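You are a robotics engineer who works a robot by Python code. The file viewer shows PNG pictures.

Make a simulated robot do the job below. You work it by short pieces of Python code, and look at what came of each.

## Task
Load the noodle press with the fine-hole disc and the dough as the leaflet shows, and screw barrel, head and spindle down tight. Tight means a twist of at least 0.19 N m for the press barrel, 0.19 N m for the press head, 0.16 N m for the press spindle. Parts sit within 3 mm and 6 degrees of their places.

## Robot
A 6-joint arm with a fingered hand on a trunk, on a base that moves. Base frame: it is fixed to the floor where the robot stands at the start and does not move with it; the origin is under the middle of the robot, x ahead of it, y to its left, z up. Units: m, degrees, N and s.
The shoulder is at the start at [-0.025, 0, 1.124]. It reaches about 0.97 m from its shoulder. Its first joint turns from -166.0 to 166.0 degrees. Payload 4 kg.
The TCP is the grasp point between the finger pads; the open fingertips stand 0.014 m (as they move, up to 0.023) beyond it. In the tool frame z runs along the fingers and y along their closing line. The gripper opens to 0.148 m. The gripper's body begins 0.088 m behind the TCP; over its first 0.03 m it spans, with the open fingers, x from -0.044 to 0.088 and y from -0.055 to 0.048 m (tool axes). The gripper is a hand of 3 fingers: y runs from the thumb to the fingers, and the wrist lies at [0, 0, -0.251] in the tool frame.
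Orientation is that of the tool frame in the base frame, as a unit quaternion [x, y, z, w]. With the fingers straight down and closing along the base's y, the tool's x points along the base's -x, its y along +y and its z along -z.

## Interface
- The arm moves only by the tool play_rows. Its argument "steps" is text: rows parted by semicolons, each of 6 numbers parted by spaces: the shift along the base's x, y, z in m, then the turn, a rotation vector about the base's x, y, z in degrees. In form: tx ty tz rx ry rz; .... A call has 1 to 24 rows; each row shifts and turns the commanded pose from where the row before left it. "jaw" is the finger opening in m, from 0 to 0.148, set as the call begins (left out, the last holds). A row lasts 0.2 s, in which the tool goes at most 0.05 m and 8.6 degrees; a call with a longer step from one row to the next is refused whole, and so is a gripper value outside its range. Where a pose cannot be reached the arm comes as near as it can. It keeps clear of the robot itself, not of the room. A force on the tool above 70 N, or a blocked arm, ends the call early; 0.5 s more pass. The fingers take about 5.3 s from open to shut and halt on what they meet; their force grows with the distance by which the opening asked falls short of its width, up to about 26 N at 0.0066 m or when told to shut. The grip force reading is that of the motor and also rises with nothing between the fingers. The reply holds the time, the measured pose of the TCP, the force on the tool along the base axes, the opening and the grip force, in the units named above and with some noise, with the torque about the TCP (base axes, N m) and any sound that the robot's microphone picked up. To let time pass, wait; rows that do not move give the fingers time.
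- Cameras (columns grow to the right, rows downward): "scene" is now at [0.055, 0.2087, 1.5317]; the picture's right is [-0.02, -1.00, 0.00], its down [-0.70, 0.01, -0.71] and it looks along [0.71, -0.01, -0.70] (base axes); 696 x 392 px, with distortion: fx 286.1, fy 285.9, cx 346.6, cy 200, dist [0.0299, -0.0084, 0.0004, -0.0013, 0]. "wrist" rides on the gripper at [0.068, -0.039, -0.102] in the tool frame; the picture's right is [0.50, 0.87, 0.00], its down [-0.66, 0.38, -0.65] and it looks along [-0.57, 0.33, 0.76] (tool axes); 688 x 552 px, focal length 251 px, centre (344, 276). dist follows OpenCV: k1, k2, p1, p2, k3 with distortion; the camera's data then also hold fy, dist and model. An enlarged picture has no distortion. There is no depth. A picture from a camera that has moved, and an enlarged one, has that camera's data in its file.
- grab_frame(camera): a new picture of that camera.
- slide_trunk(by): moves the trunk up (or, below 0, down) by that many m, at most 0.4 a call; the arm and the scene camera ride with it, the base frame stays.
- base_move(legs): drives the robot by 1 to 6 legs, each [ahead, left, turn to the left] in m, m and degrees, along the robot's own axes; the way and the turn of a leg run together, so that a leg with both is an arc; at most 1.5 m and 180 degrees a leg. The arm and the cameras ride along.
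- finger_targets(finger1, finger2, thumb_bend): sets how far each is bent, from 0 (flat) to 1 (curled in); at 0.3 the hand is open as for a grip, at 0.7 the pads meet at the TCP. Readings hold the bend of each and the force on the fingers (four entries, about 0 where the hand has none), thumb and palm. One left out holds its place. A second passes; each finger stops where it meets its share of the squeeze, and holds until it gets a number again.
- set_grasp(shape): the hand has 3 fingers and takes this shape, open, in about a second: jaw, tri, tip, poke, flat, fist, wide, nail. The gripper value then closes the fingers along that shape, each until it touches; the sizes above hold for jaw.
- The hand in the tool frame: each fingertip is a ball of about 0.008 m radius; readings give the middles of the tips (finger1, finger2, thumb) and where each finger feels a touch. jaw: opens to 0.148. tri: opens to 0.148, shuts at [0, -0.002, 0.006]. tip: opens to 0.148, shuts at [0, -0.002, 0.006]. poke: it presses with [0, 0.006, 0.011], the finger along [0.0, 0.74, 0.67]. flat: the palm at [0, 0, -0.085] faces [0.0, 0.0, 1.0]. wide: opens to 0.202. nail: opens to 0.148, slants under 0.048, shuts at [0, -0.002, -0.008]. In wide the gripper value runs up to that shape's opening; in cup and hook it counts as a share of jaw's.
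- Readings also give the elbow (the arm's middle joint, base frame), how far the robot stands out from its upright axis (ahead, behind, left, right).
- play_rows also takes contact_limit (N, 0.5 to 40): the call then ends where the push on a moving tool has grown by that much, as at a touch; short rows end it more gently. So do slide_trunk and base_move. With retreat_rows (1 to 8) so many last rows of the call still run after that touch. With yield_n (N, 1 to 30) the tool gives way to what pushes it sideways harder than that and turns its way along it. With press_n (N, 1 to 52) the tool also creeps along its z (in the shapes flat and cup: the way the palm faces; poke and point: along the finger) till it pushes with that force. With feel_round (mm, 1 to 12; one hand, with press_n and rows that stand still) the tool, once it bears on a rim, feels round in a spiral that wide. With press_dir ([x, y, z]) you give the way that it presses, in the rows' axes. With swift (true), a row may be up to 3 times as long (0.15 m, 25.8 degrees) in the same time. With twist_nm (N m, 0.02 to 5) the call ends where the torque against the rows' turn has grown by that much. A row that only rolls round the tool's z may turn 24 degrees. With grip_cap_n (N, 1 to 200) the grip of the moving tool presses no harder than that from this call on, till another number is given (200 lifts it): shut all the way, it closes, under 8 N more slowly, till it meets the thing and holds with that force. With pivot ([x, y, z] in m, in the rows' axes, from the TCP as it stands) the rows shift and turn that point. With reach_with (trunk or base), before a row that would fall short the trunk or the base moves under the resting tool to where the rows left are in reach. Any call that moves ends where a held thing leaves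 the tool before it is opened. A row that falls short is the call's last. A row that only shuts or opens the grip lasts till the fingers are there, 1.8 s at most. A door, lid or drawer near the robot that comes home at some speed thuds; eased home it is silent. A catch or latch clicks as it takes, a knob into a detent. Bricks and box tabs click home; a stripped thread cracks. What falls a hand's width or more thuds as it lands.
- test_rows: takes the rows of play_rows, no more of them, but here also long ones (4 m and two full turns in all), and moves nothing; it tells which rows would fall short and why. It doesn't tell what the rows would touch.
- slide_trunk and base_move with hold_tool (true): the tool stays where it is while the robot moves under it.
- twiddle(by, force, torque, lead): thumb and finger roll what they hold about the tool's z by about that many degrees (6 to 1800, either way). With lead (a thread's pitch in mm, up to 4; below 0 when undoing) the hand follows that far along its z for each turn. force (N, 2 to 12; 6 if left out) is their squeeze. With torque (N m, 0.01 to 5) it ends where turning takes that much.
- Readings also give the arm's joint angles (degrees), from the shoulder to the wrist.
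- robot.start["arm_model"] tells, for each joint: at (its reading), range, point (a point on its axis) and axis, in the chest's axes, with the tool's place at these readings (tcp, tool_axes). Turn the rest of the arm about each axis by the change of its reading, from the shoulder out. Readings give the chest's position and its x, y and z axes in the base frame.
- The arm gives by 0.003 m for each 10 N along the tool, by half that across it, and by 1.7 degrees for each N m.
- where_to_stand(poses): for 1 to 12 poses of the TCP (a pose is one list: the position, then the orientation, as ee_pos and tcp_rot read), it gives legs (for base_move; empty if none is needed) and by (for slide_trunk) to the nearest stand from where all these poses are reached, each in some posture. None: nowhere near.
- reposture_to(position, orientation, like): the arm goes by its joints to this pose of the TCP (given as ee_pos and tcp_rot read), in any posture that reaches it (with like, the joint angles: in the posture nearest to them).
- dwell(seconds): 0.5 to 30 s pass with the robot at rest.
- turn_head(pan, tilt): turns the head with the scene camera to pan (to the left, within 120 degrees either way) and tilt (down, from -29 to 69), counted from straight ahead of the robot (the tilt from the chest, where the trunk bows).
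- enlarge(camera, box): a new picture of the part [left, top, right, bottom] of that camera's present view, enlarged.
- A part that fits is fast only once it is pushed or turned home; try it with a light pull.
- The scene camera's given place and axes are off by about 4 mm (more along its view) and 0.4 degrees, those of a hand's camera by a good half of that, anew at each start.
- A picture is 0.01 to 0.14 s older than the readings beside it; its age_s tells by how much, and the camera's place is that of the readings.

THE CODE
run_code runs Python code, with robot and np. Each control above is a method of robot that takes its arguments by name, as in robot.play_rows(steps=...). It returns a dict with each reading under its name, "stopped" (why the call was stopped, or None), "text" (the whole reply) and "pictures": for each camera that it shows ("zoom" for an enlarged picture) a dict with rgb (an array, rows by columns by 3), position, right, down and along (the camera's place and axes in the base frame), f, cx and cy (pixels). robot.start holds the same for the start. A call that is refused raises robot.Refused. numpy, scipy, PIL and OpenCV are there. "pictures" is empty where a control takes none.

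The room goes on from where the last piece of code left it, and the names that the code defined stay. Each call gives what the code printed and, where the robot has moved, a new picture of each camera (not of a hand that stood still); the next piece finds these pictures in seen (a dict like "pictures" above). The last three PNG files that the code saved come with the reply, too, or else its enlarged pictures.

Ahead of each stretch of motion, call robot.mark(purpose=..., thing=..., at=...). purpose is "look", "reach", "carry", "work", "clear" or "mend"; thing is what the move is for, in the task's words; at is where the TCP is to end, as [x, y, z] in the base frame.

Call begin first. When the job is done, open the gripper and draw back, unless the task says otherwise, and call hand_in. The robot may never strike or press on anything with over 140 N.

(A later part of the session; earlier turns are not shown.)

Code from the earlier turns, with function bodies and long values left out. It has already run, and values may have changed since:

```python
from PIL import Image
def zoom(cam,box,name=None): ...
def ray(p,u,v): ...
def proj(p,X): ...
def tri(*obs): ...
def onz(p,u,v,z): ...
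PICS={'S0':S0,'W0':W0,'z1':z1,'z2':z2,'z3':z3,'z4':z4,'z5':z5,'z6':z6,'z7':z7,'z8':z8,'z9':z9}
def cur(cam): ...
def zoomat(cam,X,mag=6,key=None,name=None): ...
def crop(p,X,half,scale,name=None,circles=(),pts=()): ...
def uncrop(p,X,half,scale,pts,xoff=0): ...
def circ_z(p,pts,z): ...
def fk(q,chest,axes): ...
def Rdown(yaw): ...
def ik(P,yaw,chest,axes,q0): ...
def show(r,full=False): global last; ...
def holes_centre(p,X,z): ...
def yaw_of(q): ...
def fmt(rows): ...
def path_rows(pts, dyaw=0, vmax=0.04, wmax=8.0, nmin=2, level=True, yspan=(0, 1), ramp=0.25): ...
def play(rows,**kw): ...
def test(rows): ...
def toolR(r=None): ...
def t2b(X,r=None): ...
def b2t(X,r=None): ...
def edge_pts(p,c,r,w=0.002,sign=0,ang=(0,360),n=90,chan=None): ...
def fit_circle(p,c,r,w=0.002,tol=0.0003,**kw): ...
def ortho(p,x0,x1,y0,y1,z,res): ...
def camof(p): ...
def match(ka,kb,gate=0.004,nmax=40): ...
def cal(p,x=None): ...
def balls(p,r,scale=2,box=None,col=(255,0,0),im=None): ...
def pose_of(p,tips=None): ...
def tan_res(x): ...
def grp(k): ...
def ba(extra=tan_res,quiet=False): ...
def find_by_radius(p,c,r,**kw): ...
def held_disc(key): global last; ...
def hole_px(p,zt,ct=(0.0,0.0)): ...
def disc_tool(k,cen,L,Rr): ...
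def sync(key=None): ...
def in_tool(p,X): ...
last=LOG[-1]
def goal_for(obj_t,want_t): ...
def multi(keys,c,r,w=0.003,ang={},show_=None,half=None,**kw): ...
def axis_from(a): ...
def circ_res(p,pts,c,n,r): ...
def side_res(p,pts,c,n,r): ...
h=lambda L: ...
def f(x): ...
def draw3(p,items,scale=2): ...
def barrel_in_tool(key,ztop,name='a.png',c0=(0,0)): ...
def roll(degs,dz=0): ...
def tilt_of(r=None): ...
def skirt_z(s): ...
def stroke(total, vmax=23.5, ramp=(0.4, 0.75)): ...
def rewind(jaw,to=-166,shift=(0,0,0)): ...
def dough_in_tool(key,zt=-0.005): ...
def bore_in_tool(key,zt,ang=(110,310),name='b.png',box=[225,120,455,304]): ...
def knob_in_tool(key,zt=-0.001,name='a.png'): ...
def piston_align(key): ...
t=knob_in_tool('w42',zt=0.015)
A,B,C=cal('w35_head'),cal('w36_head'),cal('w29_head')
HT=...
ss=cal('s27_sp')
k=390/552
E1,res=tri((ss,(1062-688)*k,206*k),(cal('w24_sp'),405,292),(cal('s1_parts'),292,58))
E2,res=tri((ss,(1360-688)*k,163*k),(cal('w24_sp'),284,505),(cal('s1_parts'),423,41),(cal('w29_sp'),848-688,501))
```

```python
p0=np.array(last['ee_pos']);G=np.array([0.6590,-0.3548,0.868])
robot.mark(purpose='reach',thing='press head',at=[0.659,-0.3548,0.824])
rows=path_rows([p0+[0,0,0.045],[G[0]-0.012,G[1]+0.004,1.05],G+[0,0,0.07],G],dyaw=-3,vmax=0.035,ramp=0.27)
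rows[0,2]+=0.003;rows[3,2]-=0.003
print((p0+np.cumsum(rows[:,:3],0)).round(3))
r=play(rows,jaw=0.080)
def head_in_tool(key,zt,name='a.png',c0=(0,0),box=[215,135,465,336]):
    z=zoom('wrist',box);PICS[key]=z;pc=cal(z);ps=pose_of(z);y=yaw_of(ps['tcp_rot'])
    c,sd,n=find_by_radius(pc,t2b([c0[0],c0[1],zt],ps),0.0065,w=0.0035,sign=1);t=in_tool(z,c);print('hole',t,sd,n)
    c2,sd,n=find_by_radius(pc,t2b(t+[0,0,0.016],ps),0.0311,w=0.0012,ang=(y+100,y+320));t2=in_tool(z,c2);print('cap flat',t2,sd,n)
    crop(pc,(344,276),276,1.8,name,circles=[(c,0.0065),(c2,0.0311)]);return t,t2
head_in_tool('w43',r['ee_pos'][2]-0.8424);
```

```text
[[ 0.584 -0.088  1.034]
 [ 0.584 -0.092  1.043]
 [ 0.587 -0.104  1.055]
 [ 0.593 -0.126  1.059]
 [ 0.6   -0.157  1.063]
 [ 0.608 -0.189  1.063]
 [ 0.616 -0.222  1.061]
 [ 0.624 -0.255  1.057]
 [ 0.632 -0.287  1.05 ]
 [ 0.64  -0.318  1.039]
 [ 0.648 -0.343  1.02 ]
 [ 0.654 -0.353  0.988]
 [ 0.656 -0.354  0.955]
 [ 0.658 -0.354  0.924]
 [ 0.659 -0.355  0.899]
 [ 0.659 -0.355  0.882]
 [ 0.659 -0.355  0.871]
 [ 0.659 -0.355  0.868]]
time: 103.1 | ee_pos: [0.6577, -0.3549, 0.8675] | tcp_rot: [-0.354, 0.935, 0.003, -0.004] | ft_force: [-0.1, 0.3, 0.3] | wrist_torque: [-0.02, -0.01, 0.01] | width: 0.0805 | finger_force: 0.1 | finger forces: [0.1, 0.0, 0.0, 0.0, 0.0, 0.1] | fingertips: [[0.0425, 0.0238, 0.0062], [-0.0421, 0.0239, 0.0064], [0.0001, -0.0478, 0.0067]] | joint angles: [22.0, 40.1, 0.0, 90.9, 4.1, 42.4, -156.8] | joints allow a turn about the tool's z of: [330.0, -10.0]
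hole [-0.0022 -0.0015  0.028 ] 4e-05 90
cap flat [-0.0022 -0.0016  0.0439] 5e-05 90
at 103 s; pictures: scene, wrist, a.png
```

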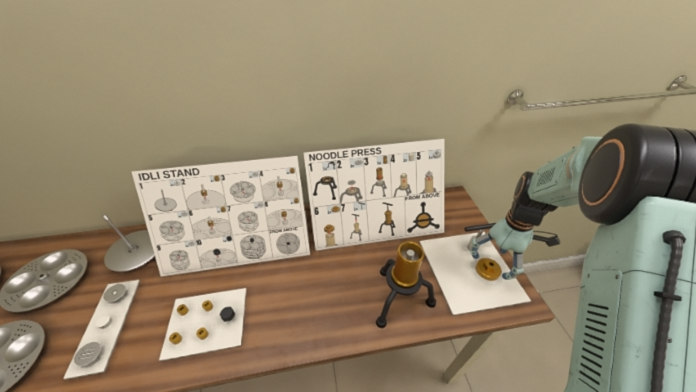

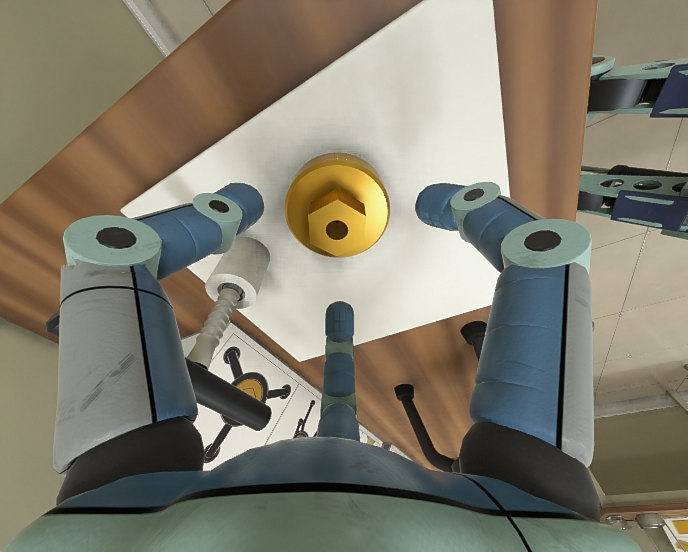

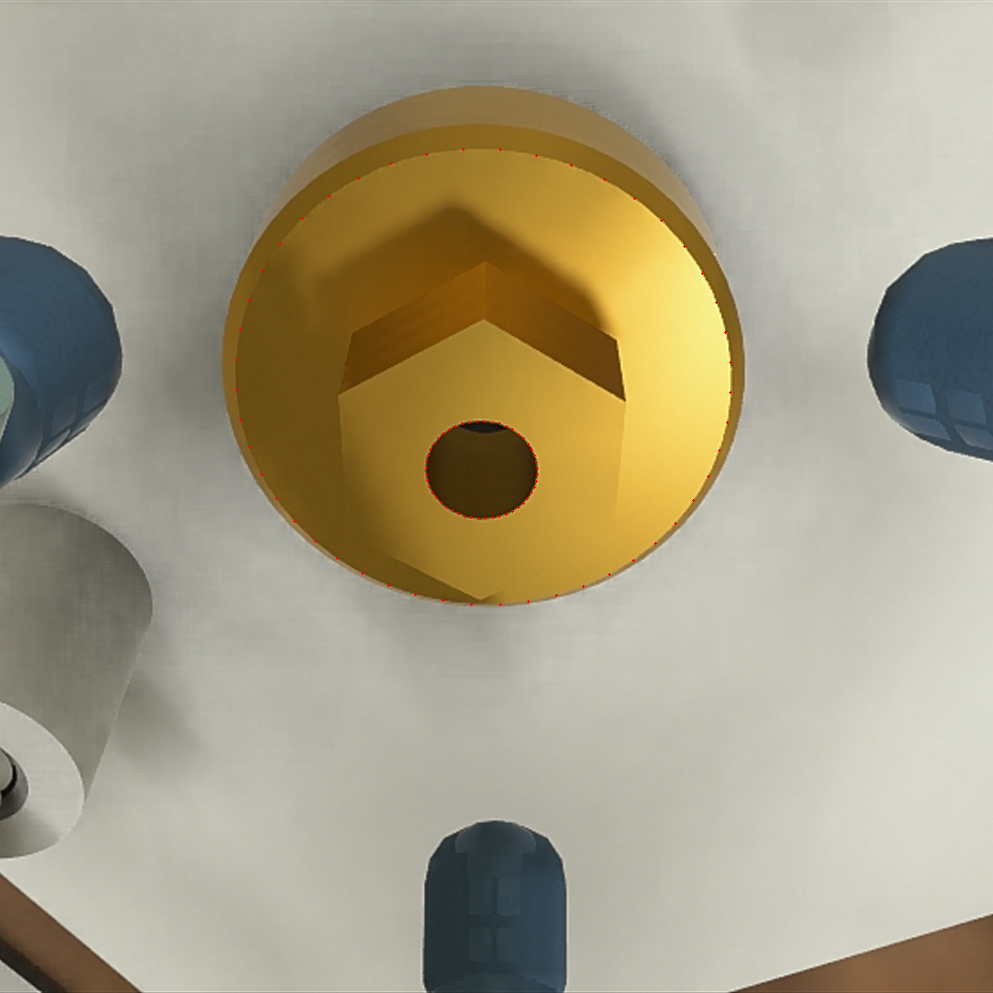

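```python
PICS['w43_sp']=zoom('wrist',[30,225,300,442]);ps=pose_of('w43');print(ps,tilt_of(ps),tilt_of())
G=goal_for([-0.0018,-0.0013,0.028],[0,0,-0.0155])
r=play(path_rows([G+[0,0,0.02],G],vmax=0.013,level=False),jaw=0.077)
t,t2=head_in_tool('w44',-0.016);ps=pose_of('w44');print(ps,tilt_of(ps),tilt_of())
```

```text
{'ee_pos': array([ 0.6566, -0.3555,  0.8702]), 'tcp_rot': array([-0.3542,  0.9351,  0.002 , -0.0036]), 'fingertips': None} [0.07 0.47] [0.16 0.55]
time: 104.5 | ee_pos: [0.6596, -0.3549, 0.8241] | tcp_rot: [-0.354, 0.935, 0.003, -0.004] | ft_force: [-0.6, -0.4, -0.3] | wrist_torque: [-0.02, 0.05, -0.01] | width: 0.0768 | finger_force: 0.0 | finger forces: [0.0, 0.1, 0.0, 0.0, 0.0, 0.0] | fingertips: [[0.0396, 0.0228, 0.0064], [-0.04, 0.0228, 0.0061], [0.0001, -0.0459, 0.006]] | joint angles: [21.8, 45.0, 0.0, 89.8, 4.4, 38.6, -156.9] | joints allow a turn about the tool's z of: [330.0, -10.0]
hole [-0.0005  0.0004 -0.0165] 2e-05 90
cap flat [-0.0007  0.0004 -0.0003] 4e-05 86
{'ee_pos': array([ 0.658 , -0.3547,  0.8254]), 'tcp_rot': array([-0.3538,  0.9353,  0.0021, -0.0035]), 'fingertips': None} [0.08 0.46] [0.16 0.55]
at 104 s; pictures: scene, wrist, a.png
```

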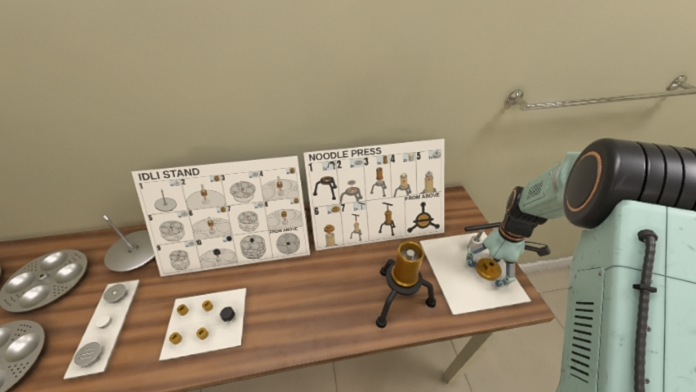

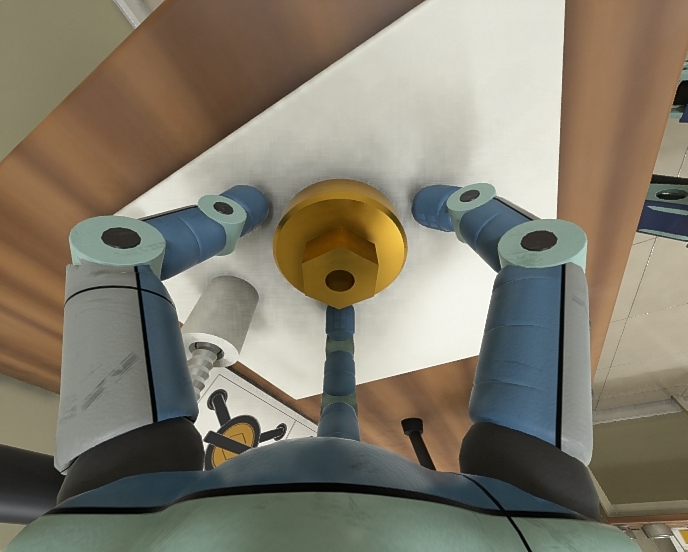

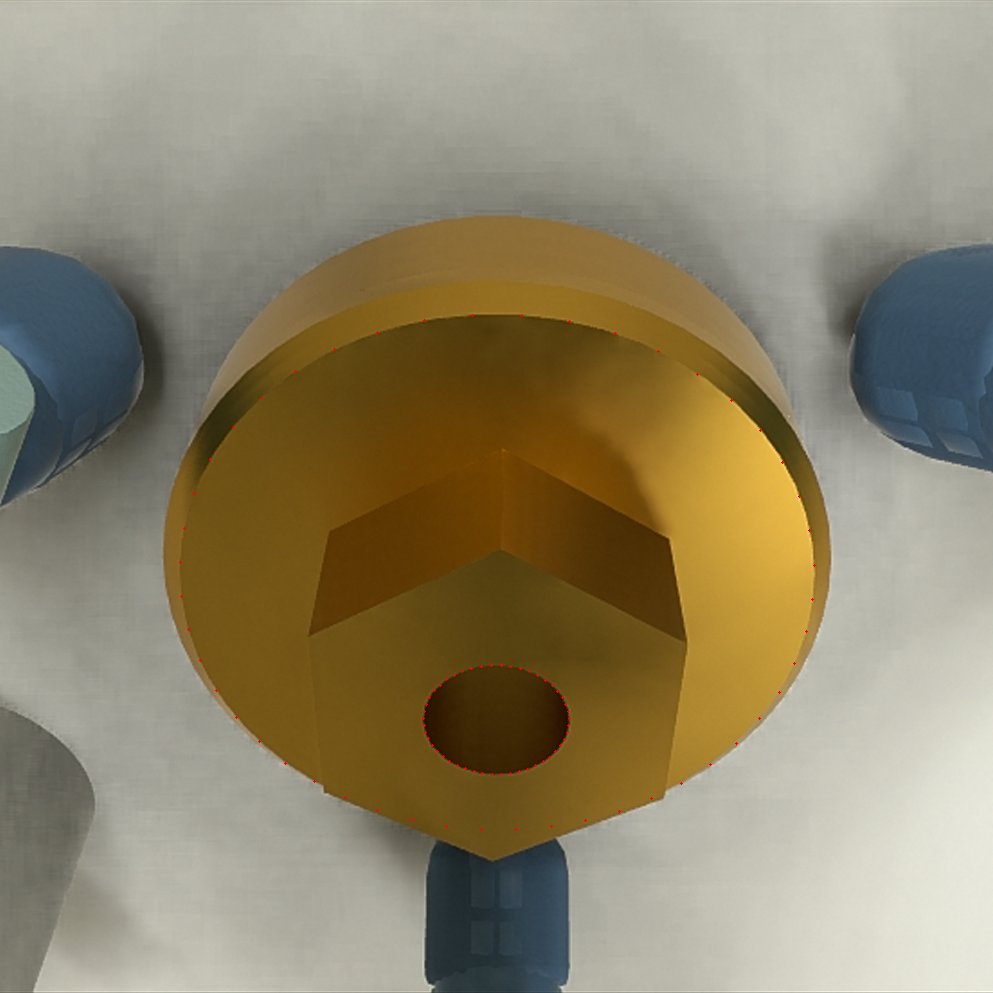

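```python
r=play([[0.0002,0.0005,-0.0016,-0.1,-0.45,0],[0]*6],jaw=0,grip_cap_n=9)
t,t2=head_in_tool('w45',-0.018,name=None);print(tilt_of())
assert 'touch' in r and min(r['finger forces'][i] for i in (0,1,4))>0.5
robot.mark(purpose='carry',thing='press head',at=[0.584,-0.087,1.03])
p0=np.array(last['ee_pos']);G=np.array([0.584,-0.0869,1.046])
rows=path_rows([p0+[-0.002,0,0.08],[p0[0]-0.015,p0[1]+0.02,1.075],[G[0]+0.003,G[1]-0.01,1.07],G],dyaw=85-yaw_of(last['tcp_rot']),vmax=0.035,yspan=(0.42,0.98),ramp=0.3)
print((p0+np.cumsum(rows[:,:3],0)).round(3));t=test(rows)
assert t.startswith('every')
r=play(rows)
t,t2=head_in_tool('w46',-0.018,box=[215,115,465,316]);print(tilt_of())
def skirt_in_tool(key):
    z=PICS[key];pc=cal(z);ps=pose_of(z);y=yaw_of(ps['tcp_rot']);zt=last['ee_pos'][2]-1.016
    c2=fit_circle(pc,t2b([0,0,zt+0.092],ps),0.0325,w=0.003,sign=-1,ang=(y+135,y+285));print(' skirt',in_tool(z,c2[0]),c2[1:]);return in_tool(z,c2[0])
skirt_in_tool('w46')
s=zoomat('scene',[0.584,-0.087,1.02],6,'s46');crop(cal(s),[0.584,-0.087,1.025],130,3.5,'c.png');
```

```text
time: 105.3 | ee_pos: [0.6596, -0.3544, 0.8233] | tcp_rot: [-0.353, 0.935, -0.004, -0.002] | ft_force: [0.9, -0.5, -0.2] | wrist_torque: [-0.03, 0.07, 0.01] | width: 0.0623 | finger_force: 3.4 | finger forces: [2.4, 1.0, 0.0, 0.0, 2.2, 0.1] | fingertips: [[0.0354, 0.02, 0.0059], [-0.0337, 0.0195, 0.0055], [0.0004, -0.0388, 0.0058]] | touch: [[0.031, 0.0199, 0.0112], [-0.0289, 0.016, 0.006], [0.002, -0.0331, 0.0064]] | joint angles: [21.6, 44.8, 0.0, 90.4, 4.0, 37.5, -156.4] | joints allow a turn about the tool's z of: [330.0, -10.0]
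hole [ 0.0001  0.0001 -0.0174] 3e-05 90
cap flat [-0.0001  0.0003 -0.0011] 6e-05 87
[-0.51  0.05]
[[ 0.66  -0.354  0.826]
 [ 0.659 -0.354  0.835]
 [ 0.659 -0.354  0.849]
 [ 0.658 -0.354  0.869]
 [ 0.657 -0.352  0.895]
 [ 0.655 -0.35   0.926]
 [ 0.653 -0.348  0.96 ]
 [ 0.651 -0.344  0.994]
 [ 0.647 -0.333  1.026]
 [ 0.64  -0.31   1.051]
 [ 0.632 -0.28   1.065]
 [ 0.624 -0.248  1.071]
 [ 0.615 -0.214  1.072]
 [ 0.607 -0.181  1.071]
 [ 0.6   -0.151  1.069]
 [ 0.594 -0.126  1.065]
 [ 0.589 -0.107  1.06 ]
 [ 0.586 -0.094  1.054]
 [ 0.584 -0.088  1.048]
 [ 0.584 -0.087  1.046]]
TEST every row is in reach
fingertips at the last pose, as now bent (base frame): [[0.561, -0.119, 1.04], [0.567, -0.051, 1.04], [0.622, -0.09, 1.04]]
time: 109.6 | ee_pos: [0.5848, -0.0855, 1.0457] | tcp_rot: [-0.677, 0.736, 0.003, 0.004] | ft_force: [-0.5, -0.9, -1.8] | wrist_torque: [0.02, 0.0, 0.04] | width: 0.061 | finger_force: 8.9 | finger forces: [7.7, 7.1, 0.1, 0.1, 8.1, 0.0] | fingertips: [[0.0344, 0.0194, 0.0071], [-0.0329, 0.0194, 0.0066], [0.0008, -0.0378, 0.0059]] | touch: [[0.0293, 0.0171, 0.0061], [-0.029, 0.0165, 0.0057], [0.001, -0.0332, 0.0058]] | joint angles: [-7.9, 9.3, 0.0, 109.6, -0.6, 53.3, -167.5] | joints allow a turn about the tool's z of: [340.0, 0.0]
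hole [ 0.0005 -0.0002 -0.0179] 5e-05 90
cap flat [-0.      0.     -0.0012] 8e-05 88
[ 0.56 -0.1 ]
 skirt [0.0028 0.0006 0.1217] (0.03248, 5e-05, 90)
at 110 s; pictures: scene, wrist, a.png, c.png
```

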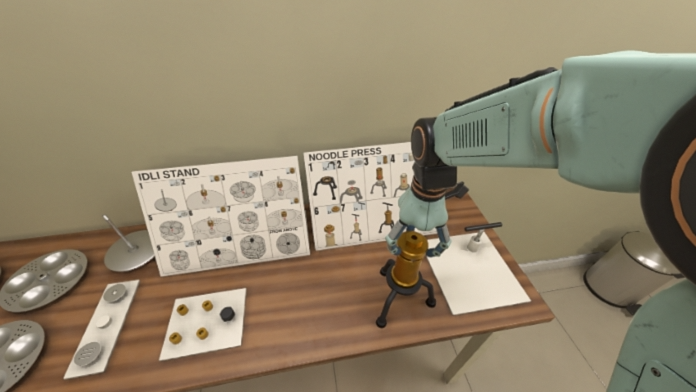

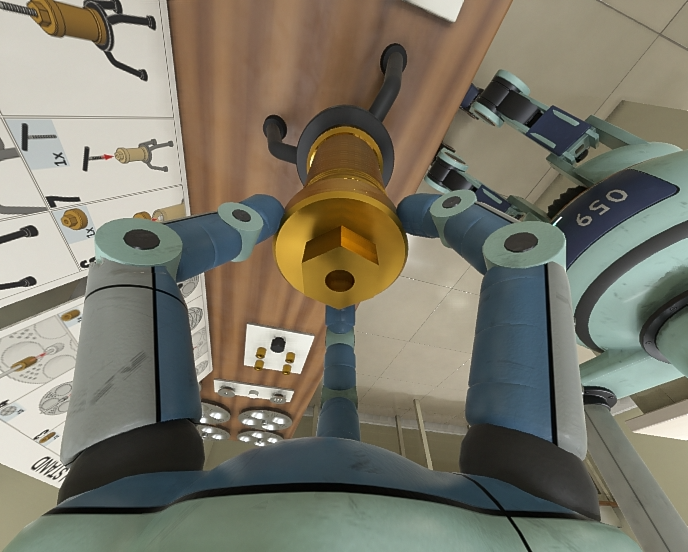

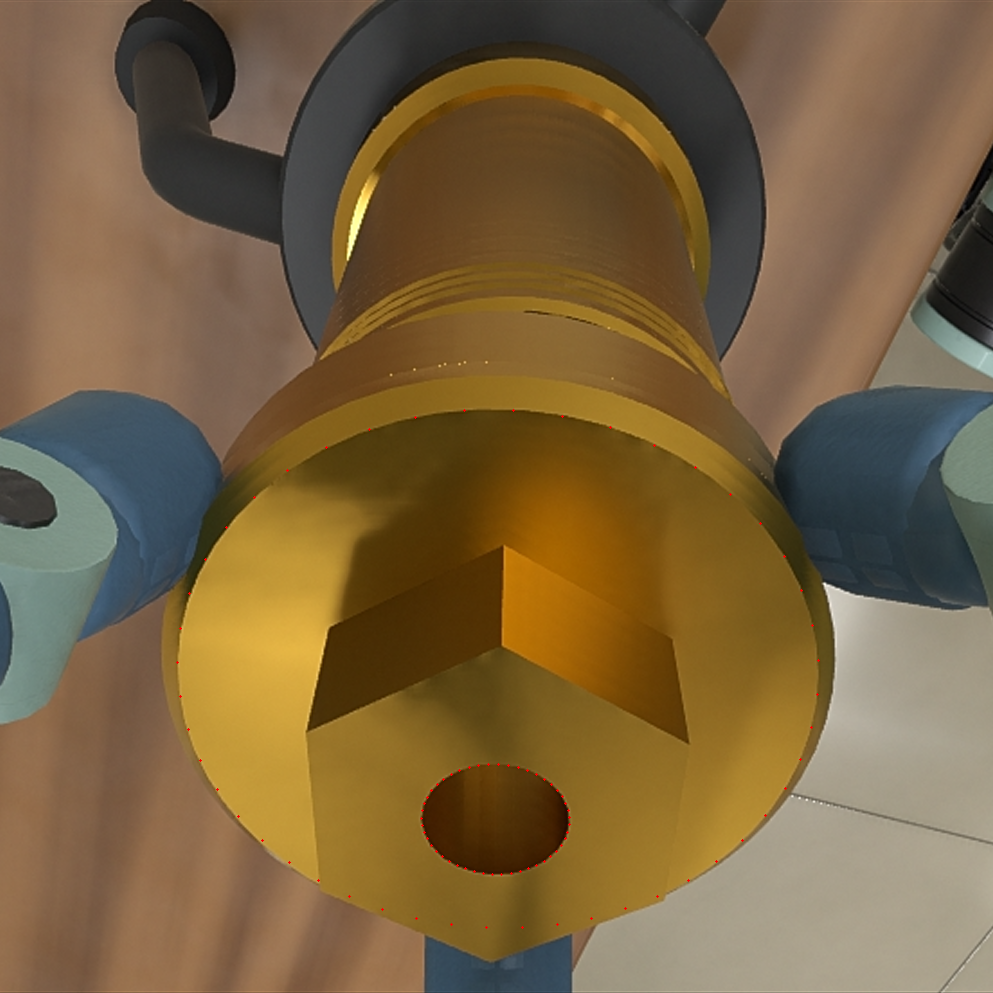

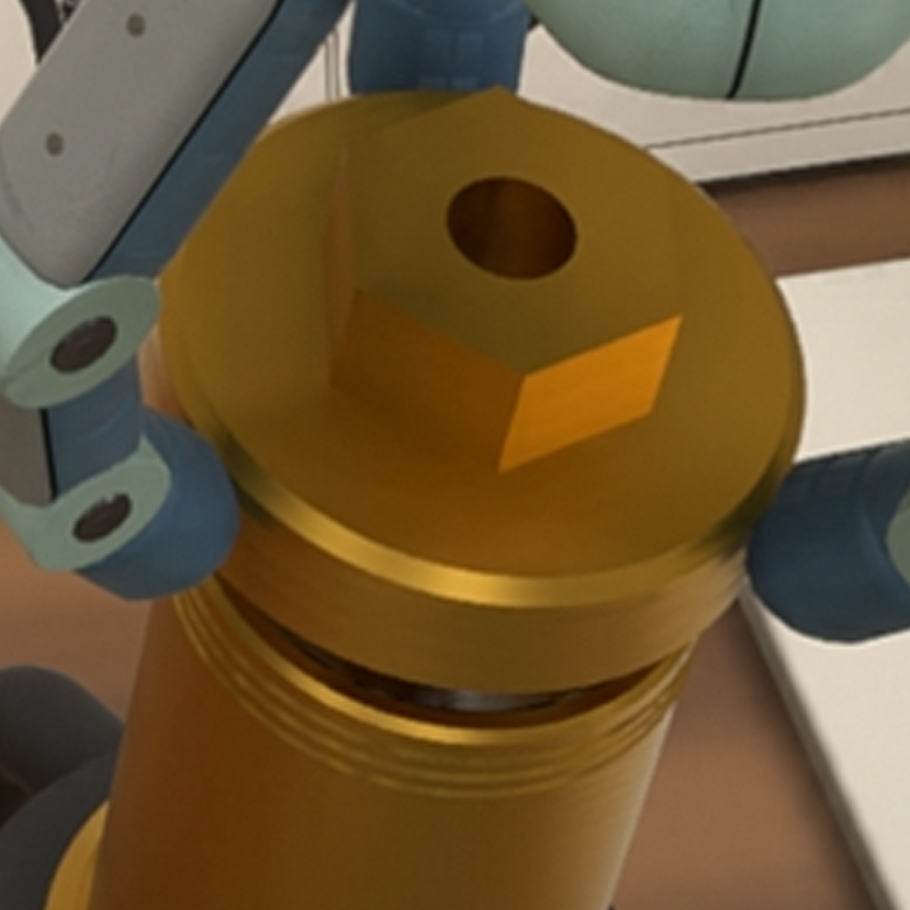

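```python
d=t2b([0.0028,0.0006,0.1217])-np.array(last['ee_pos']);print(d)
r=play([[d[0]*.35,d[1]*.3,-0.003,-0.2,0,0],[d[0]*.45,d[1]*.4,-0.004,-0.22,0.05,0],[0,0,-0.003,0,0,0]])
t,t2=head_in_tool('w47',-0.018,box=[215,115,465,316]);print(tilt_of())
sk=skirt_in_tool('w47');print('axis',t2b(sk),'head',t2b([t2[0],t2[1],0.016]))
s=zoomat('scene',[0.584,-0.087,1.02],6,'s47');crop(cal(s),[0.584,-0.087,1.025],130,3.5,'c.png');
```

```text
[-0.0006 -0.0015 -0.1217]
time: 110.5 | ee_pos: [0.5832, -0.0886, 1.035] | tcp_rot: [-0.677, 0.736, 0.001, 0.001] | ft_force: [0.1, 0.0, -3.1] | wrist_torque: [-0.02, 0.02, 0.0] | width: 0.061 | finger_force: 9.1 | finger forces: [7.6, 7.0, 0.1, 0.0, 8.3, 0.0] | fingertips: [[0.0344, 0.0194, 0.0071], [-0.0329, 0.0194, 0.0066], [0.0008, -0.0378, 0.0059]] | touch: [[0.0299, 0.0163, 0.0056], [-0.0295, 0.016, 0.0059], [0.0009, -0.0325, 0.0059]] | joint angles: [-7.9, 10.0, 0.0, 110.5, -1.2, 51.8, -167.1] | joints allow a turn about the tool's z of: [340.0, 0.0]
hole [ 0.0001  0.     -0.0174] 3e-05 90
cap flat [-0.0001  0.0001 -0.0012] 4e-05 90
[ 0.16 -0.01]
 skirt [-0.0005  0.0003  0.111 ] (0.03244, 4e-05, 90)
axis [ 0.583  -0.0878  0.924 ] head [ 0.5831 -0.0885  1.019 ]
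at 111 s; pictures: scene, wrist, a.png, c.png
```

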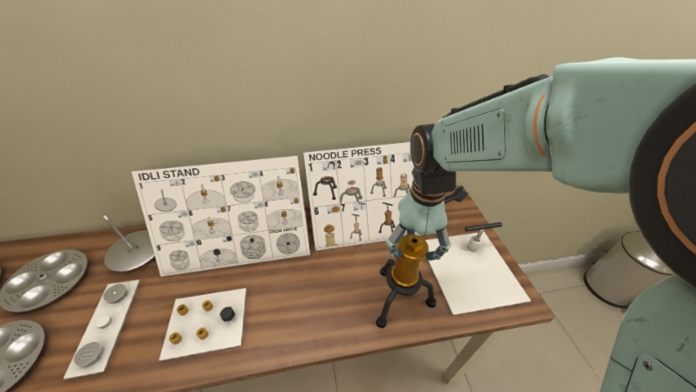

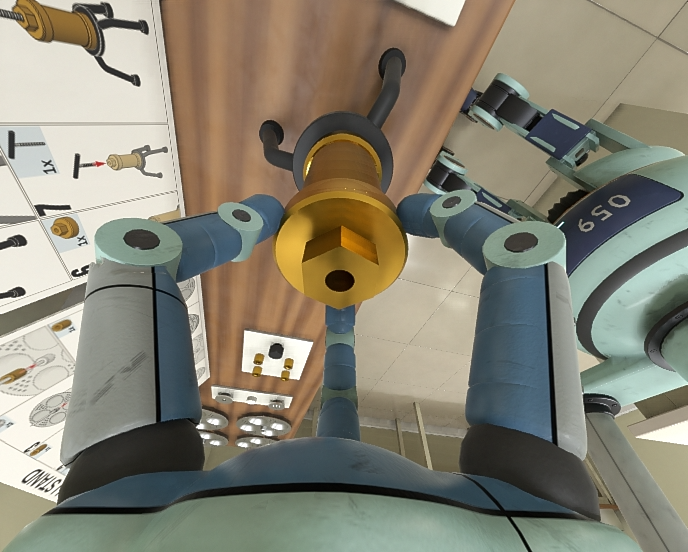

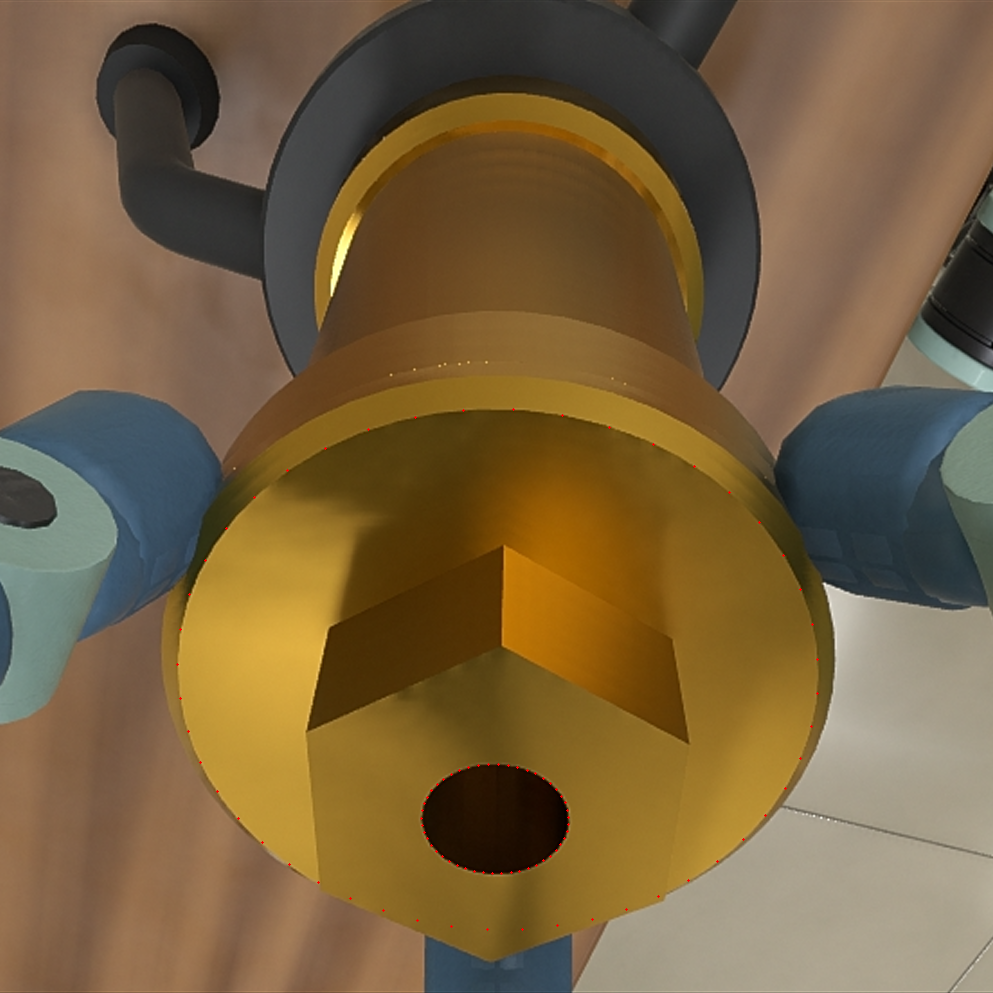

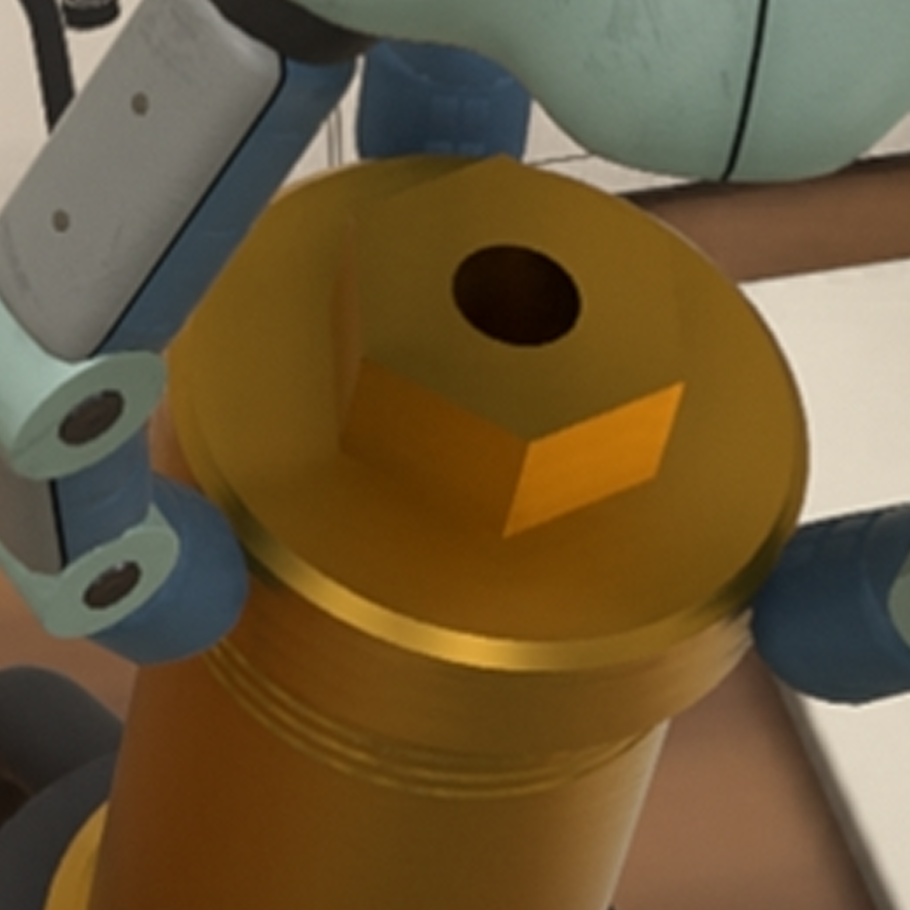

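```python
r=play([[0,0.0006,-0.0015,0,0,0]]+[[0,0,-0.0015,0,0,0]]*8,contact_limit=5)
t,t2=head_in_tool('w48',-0.018,box=[215,115,465,316]);print(tilt_of())
sk=skirt_in_tool('w48');print('axis',t2b(sk),'head',t2b([t2[0],t2[1],0.016]))
def hole_scene(key,z0):
    s=zoomat('scene',[0.584,-0.087,1.02],6,key);sc=cal(s)
    c,r_,sd,n=fit_circle(sc,[0.5827,-0.0871,z0],0.0065,w=0.003,sign=1);o,d=ray(sc,*proj(sc,c)[0])
    k=(np.array([0.5827,-0.0871])-o[:2])@d[:2]/(d[:2]@d[:2]);X=o+k*d;print('hole by scene',X.round(5),n)
    crop(sc,[0.584,-0.087,1.02],130,3.5,'c.png');return X
hole_scene('s48',1.048);
```

```text
time: 113.0 | ee_pos: [0.5836, -0.0862, 1.024] | tcp_rot: [-0.677, 0.736, 0.001, 0.001] | ft_force: [0.4, -0.6, -1.8] | wrist_torque: [-0.02, 0.04, -0.01] | width: 0.0611 | finger_force: 9.1 | finger forces: [8.0, 7.1, 0.0, 0.0, 8.7, 0.0] | fingertips: [[0.033, 0.0188, 0.0065], [-0.0329, 0.0194, 0.0066], [0.0008, -0.0378, 0.0059]] | touch: [[0.0281, 0.0176, 0.0063], [-0.029, 0.0163, 0.0058], [0.0014, -0.0331, 0.0059]] | joint angles: [-8.0, 10.8, 0.0, 111.2, -1.3, 50.2, -166.9] | joints allow a turn about the tool's z of: [340.0, 0.0] | stopped in row 9: the force on the tool changed by as much as was asked; the commanded pose now lies on the row's line, as far along as the tool got
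hole [-0.0004 -0.0001 -0.0171] 3e-05 90
cap flat [-0.0003 -0.0001 -0.0012] 4e-05 90
[ 0.16 -0.01]
 skirt [ 0.0007 -0.0005  0.1   ] (0.03228, 4e-05, 90)
axis [ 0.5841 -0.0867  0.924 ] head [ 0.5838 -0.0859  1.008 ]
hole by scene [ 0.5827 -0.0872  1.0438] 90
at 113 s; pictures: scene, wrist, a.png, c.png
```

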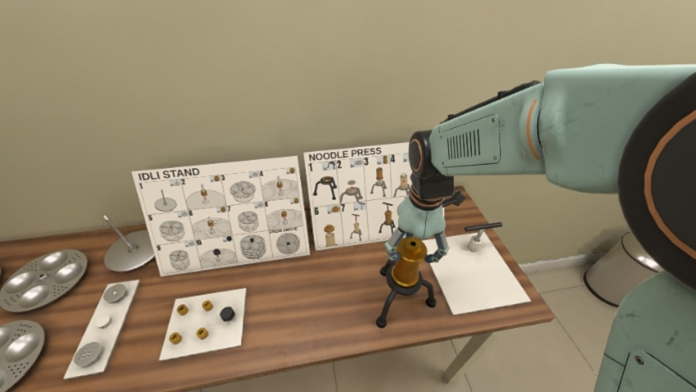

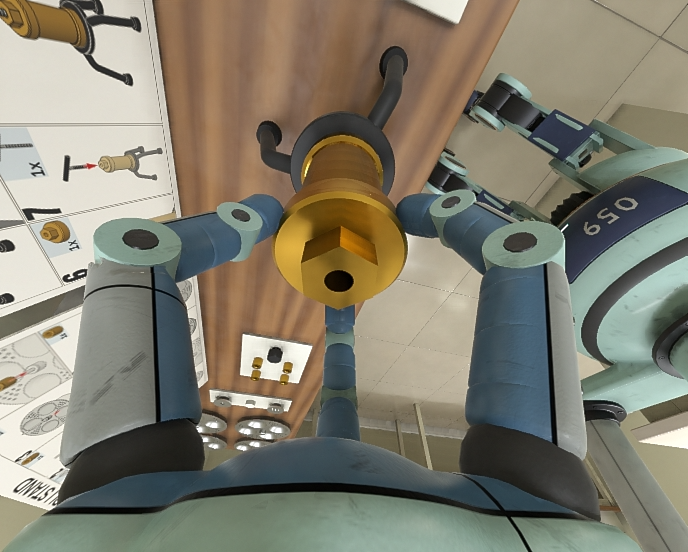

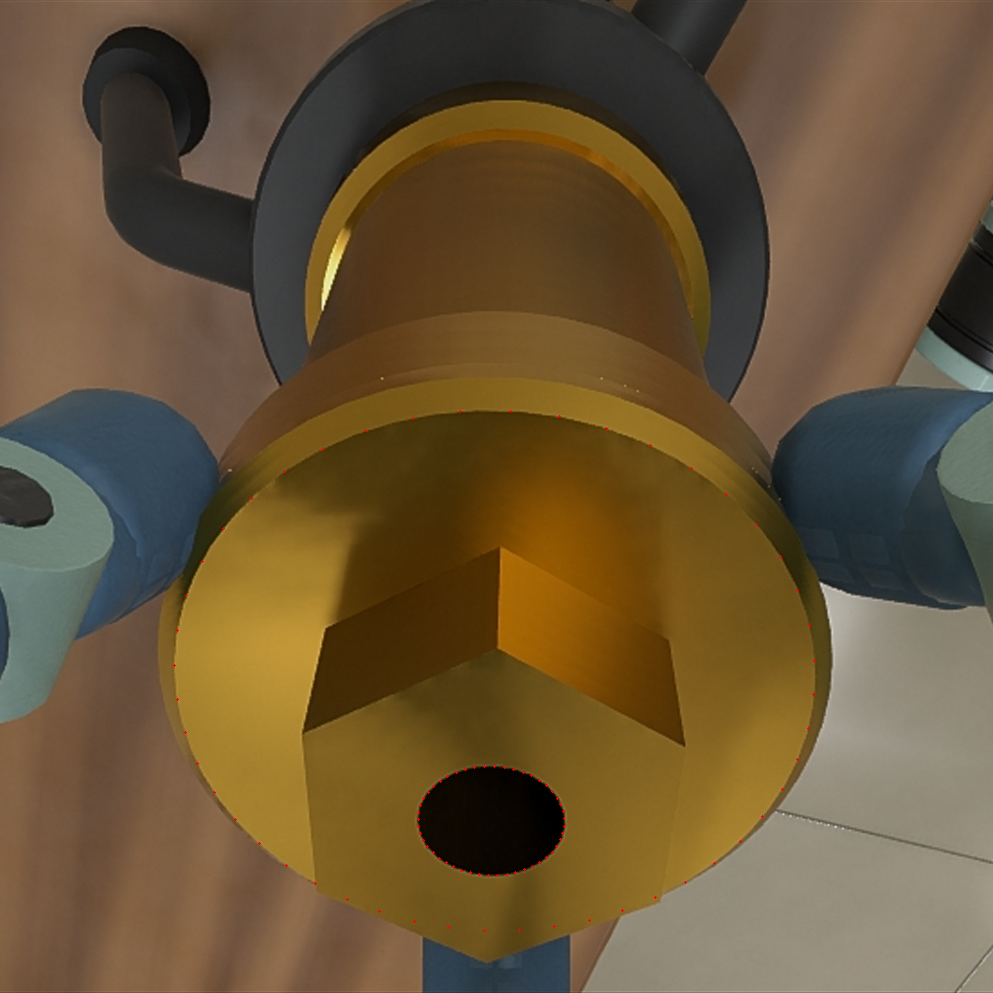

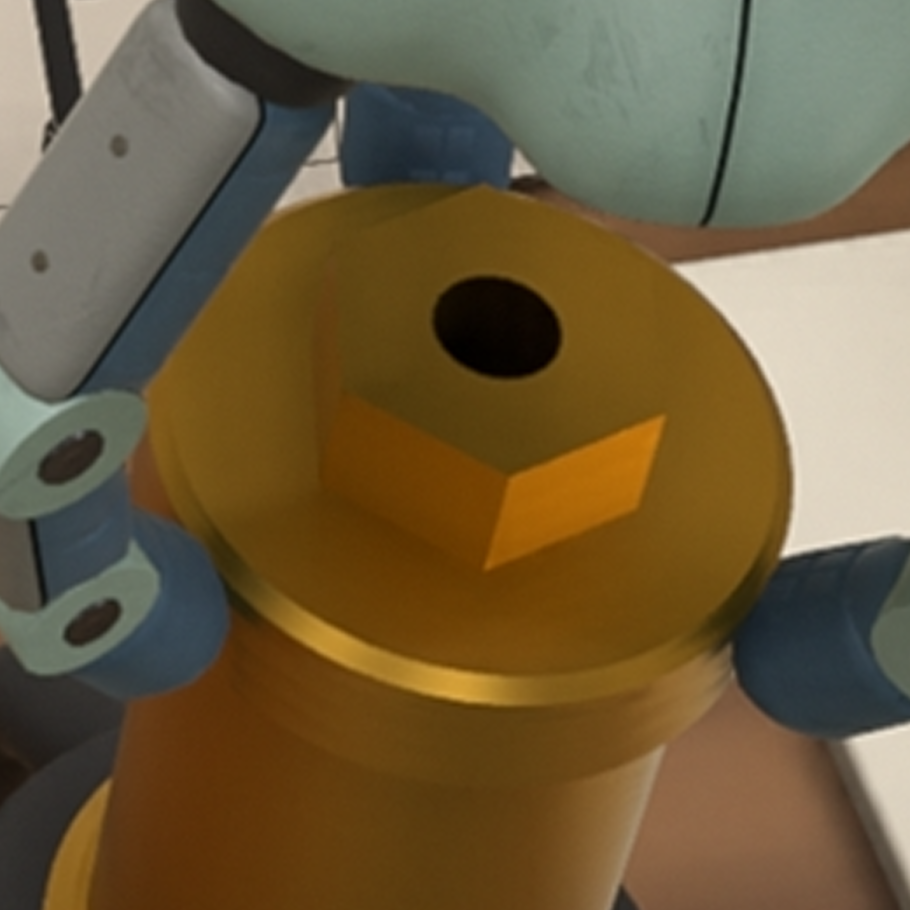

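```python
robot.mark(purpose='work',thing='press head',at=[0.584,-0.087,1.019])
rows=np.array(roll(stroke(166-last['joint angles'][6],21)),float);rows[0,:2]=[0.0002,-0.0004]
r=play(rows,press_n=4,twist_nm=0.2)
t,t2=head_in_tool('w49',-0.018,box=[215,115,465,316]);print(tilt_of())
sk=skirt_in_tool('w49');print('axis',t2b(sk),'head',t2b([t2[0],t2[1],0.016]))
hole_scene('s49',1.041);
```

```text
time: 117.1 | ee_pos: [0.583, -0.0865, 1.023] | tcp_rot: [0.829, -0.559, 0.001, 0.001] | ft_force: [0.4, 2.7, 0.6] | wrist_torque: [-0.02, -0.03, 0.05] | width: 0.0614 | finger_force: 9.2 | finger forces: [7.2, 7.6, 0.0, 0.0, 9.2, 0.1] | fingertips: [[0.0328, 0.0182, 0.0061], [-0.0334, 0.0181, 0.0045], [0.0006, -0.0386, 0.0056]] | touch: [[0.0273, 0.0158, 0.0062], [-0.0285, 0.0151, 0.0048], [0.0013, -0.0325, 0.006]] | joint angles: [-8.0, 11.1, 0.0, 111.5, -1.5, 49.8, 166.4] | joints allow a turn about the tool's z of: [0.0, -330.0]
hole [-0.0005 -0.0004 -0.0175] 3e-05 90
cap flat [-0.0005 -0.0005 -0.0016] 4e-05 86
[-0.16 -0.03]
 skirt [-0.0005 -0.0007  0.099 ] (0.03259, 4e-05, 90)
axis [ 0.5835 -0.0861  0.924 ] head [ 0.5833 -0.0859  1.007 ]
hole by scene [ 0.5827 -0.0872  1.0411] 64
at 117 s; pictures: scene, wrist, a.png, c.png
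```

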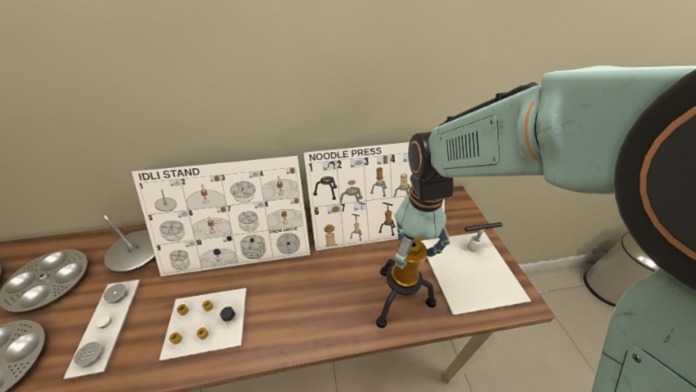

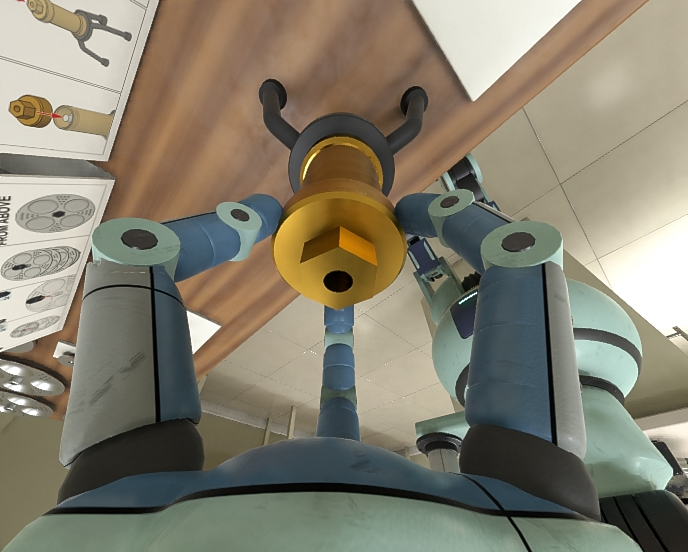

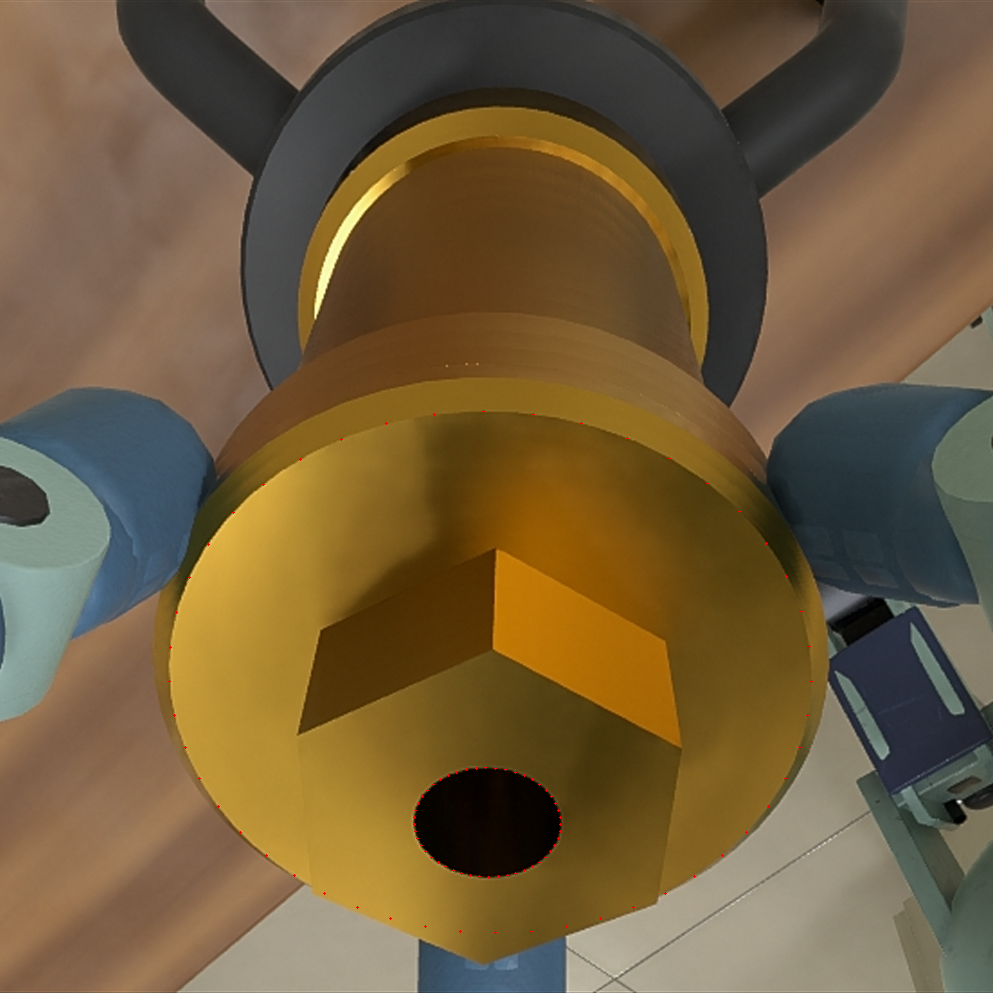

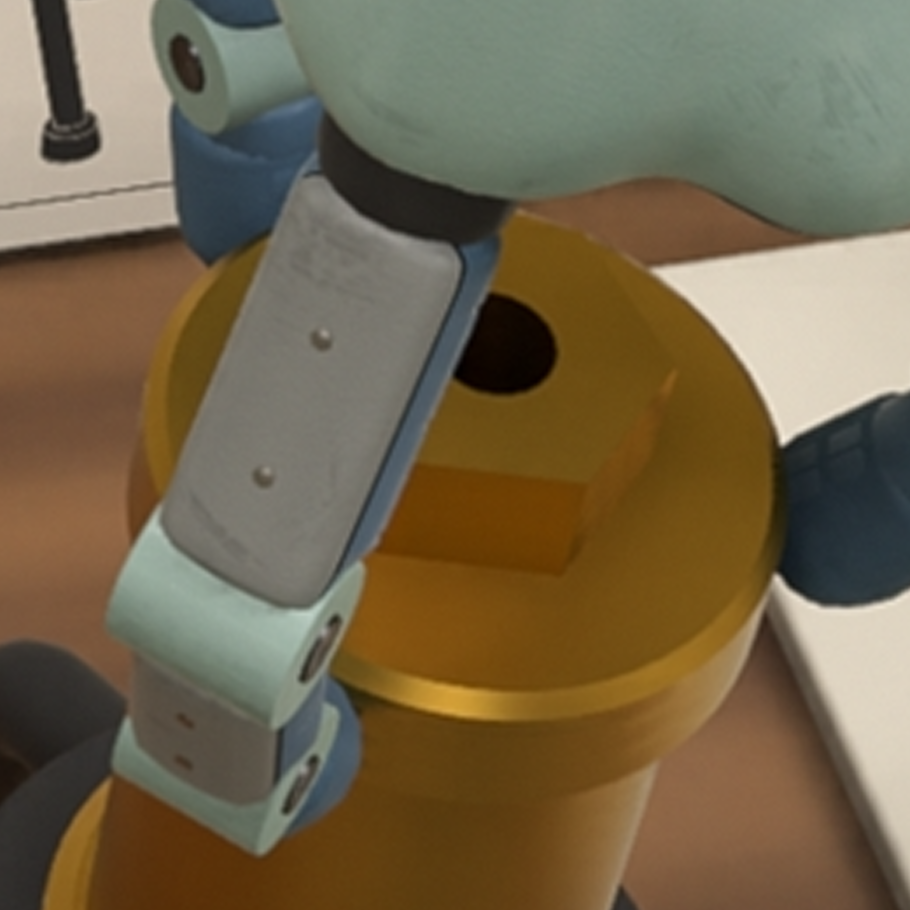

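```python
r=rewind(0.076,shift=(0,0.0008,-0.0015))
t,t2=head_in_tool('w50',-0.019,box=[215,115,465,316],name=None)
assert abs(t2[2]+0.003)<0.003 and np.hypot(*t2[:2])<0.003
r=play([[0]*6],jaw=0,grip_cap_n=9)
r=play(roll(stroke(166-last['joint angles'][6],15.5)),press_n=4,twist_nm=0.18)
t,t2=head_in_tool('w51',-0.02,box=[215,115,465,316]);print(tilt_of())
hole_scene('s51',1.039);
```

```text
time: 121.5 | ee_pos: [0.5829, -0.0858, 1.0195] | tcp_rot: [-0.674, 0.739, -0.001, 0.0] | ft_force: [0.2, 0.7, -0.2] | wrist_torque: [-0.03, -0.02, -0.01] | width: 0.0762 | finger_force: 0.0 | finger forces: [0.0, 0.1, 0.0, 0.0, 0.0, 0.1] | fingertips: [[0.04, 0.0229, 0.0045], [-0.0395, 0.0229, 0.0068], [0.0007, -0.0463, 0.0061]] | joint angles: [-8.1, 11.5, 0.0, 111.5, -1.4, 49.5, -166.2] | joints allow a turn about the tool's z of: [330.0, 0.0]
hole [ 0.0005 -0.0002 -0.0205] 3e-05 90
cap flat [ 0.0007 -0.0003 -0.0045] 4e-05 88
time: 123.1 | ee_pos: [0.5832, -0.0858, 1.0194] | tcp_rot: [-0.673, 0.74, 0.0, 0.001] | ft_force: [1.1, -0.2, -0.1] | mean force: [0.28, 0.13, 0.18] | wrist_torque: [0.01, 0.04, 0.02] | width: 0.0608 | finger_force: 9.0 | finger forces: [7.6, 7.0, 0.0, 0.0, 8.4, 0.0] | fingertips: [[0.0338, 0.0196, 0.0064], [-0.0319, 0.0193, 0.0056], [-0.0001, -0.0388, 0.0054]] | touch: [[0.0286, 0.0166, 0.0061], [-0.0287, 0.0155, 0.0061], [-0.0001, -0.0327, 0.0062]] | joint angles: [-8.1, 11.5, 0.0, 111.5, -1.4, 49.5, -166.0] | joints allow a turn about the tool's z of: [330.0, 0.0]
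time: 128.3 | ee_pos: [0.5833, -0.0861, 1.0152] | tcp_rot: [0.831, -0.557, -0.001, 0.0] | ft_force: [-0.6, -0.2, 3.1] | wrist_torque: [-0.05, -0.02, 0.02] | width: 0.0614 | finger_force: 8.8 | finger forces: [8.3, 7.9, 0.1, 0.1, 10.2, 0.1] | fingertips: [[0.0344, 0.0194, 0.0051], [-0.0311, 0.0185, 0.0053], [-0.0001, -0.0388, 0.0054]] | touch: [[0.03, 0.0162, 0.0044], [-0.0275, 0.0155, 0.0052], [0.0, -0.0327, 0.0065]] | joint angles: [-8.1, 11.8, 0.0, 111.8, -1.4, 48.9, 166.2] | joints allow a turn about the tool's z of: [0.0, -340.0]
hole [ 0.0008 -0.     -0.0214] 3e-05 90
cap flat [ 0.001  -0.0002 -0.0057] 7e-05 89
[0.06 0.1 ]
hole by scene [ 0.5827 -0.0872  1.0383] 72
at 128 s; pictures: scene, wrist, a.png, c.png
```

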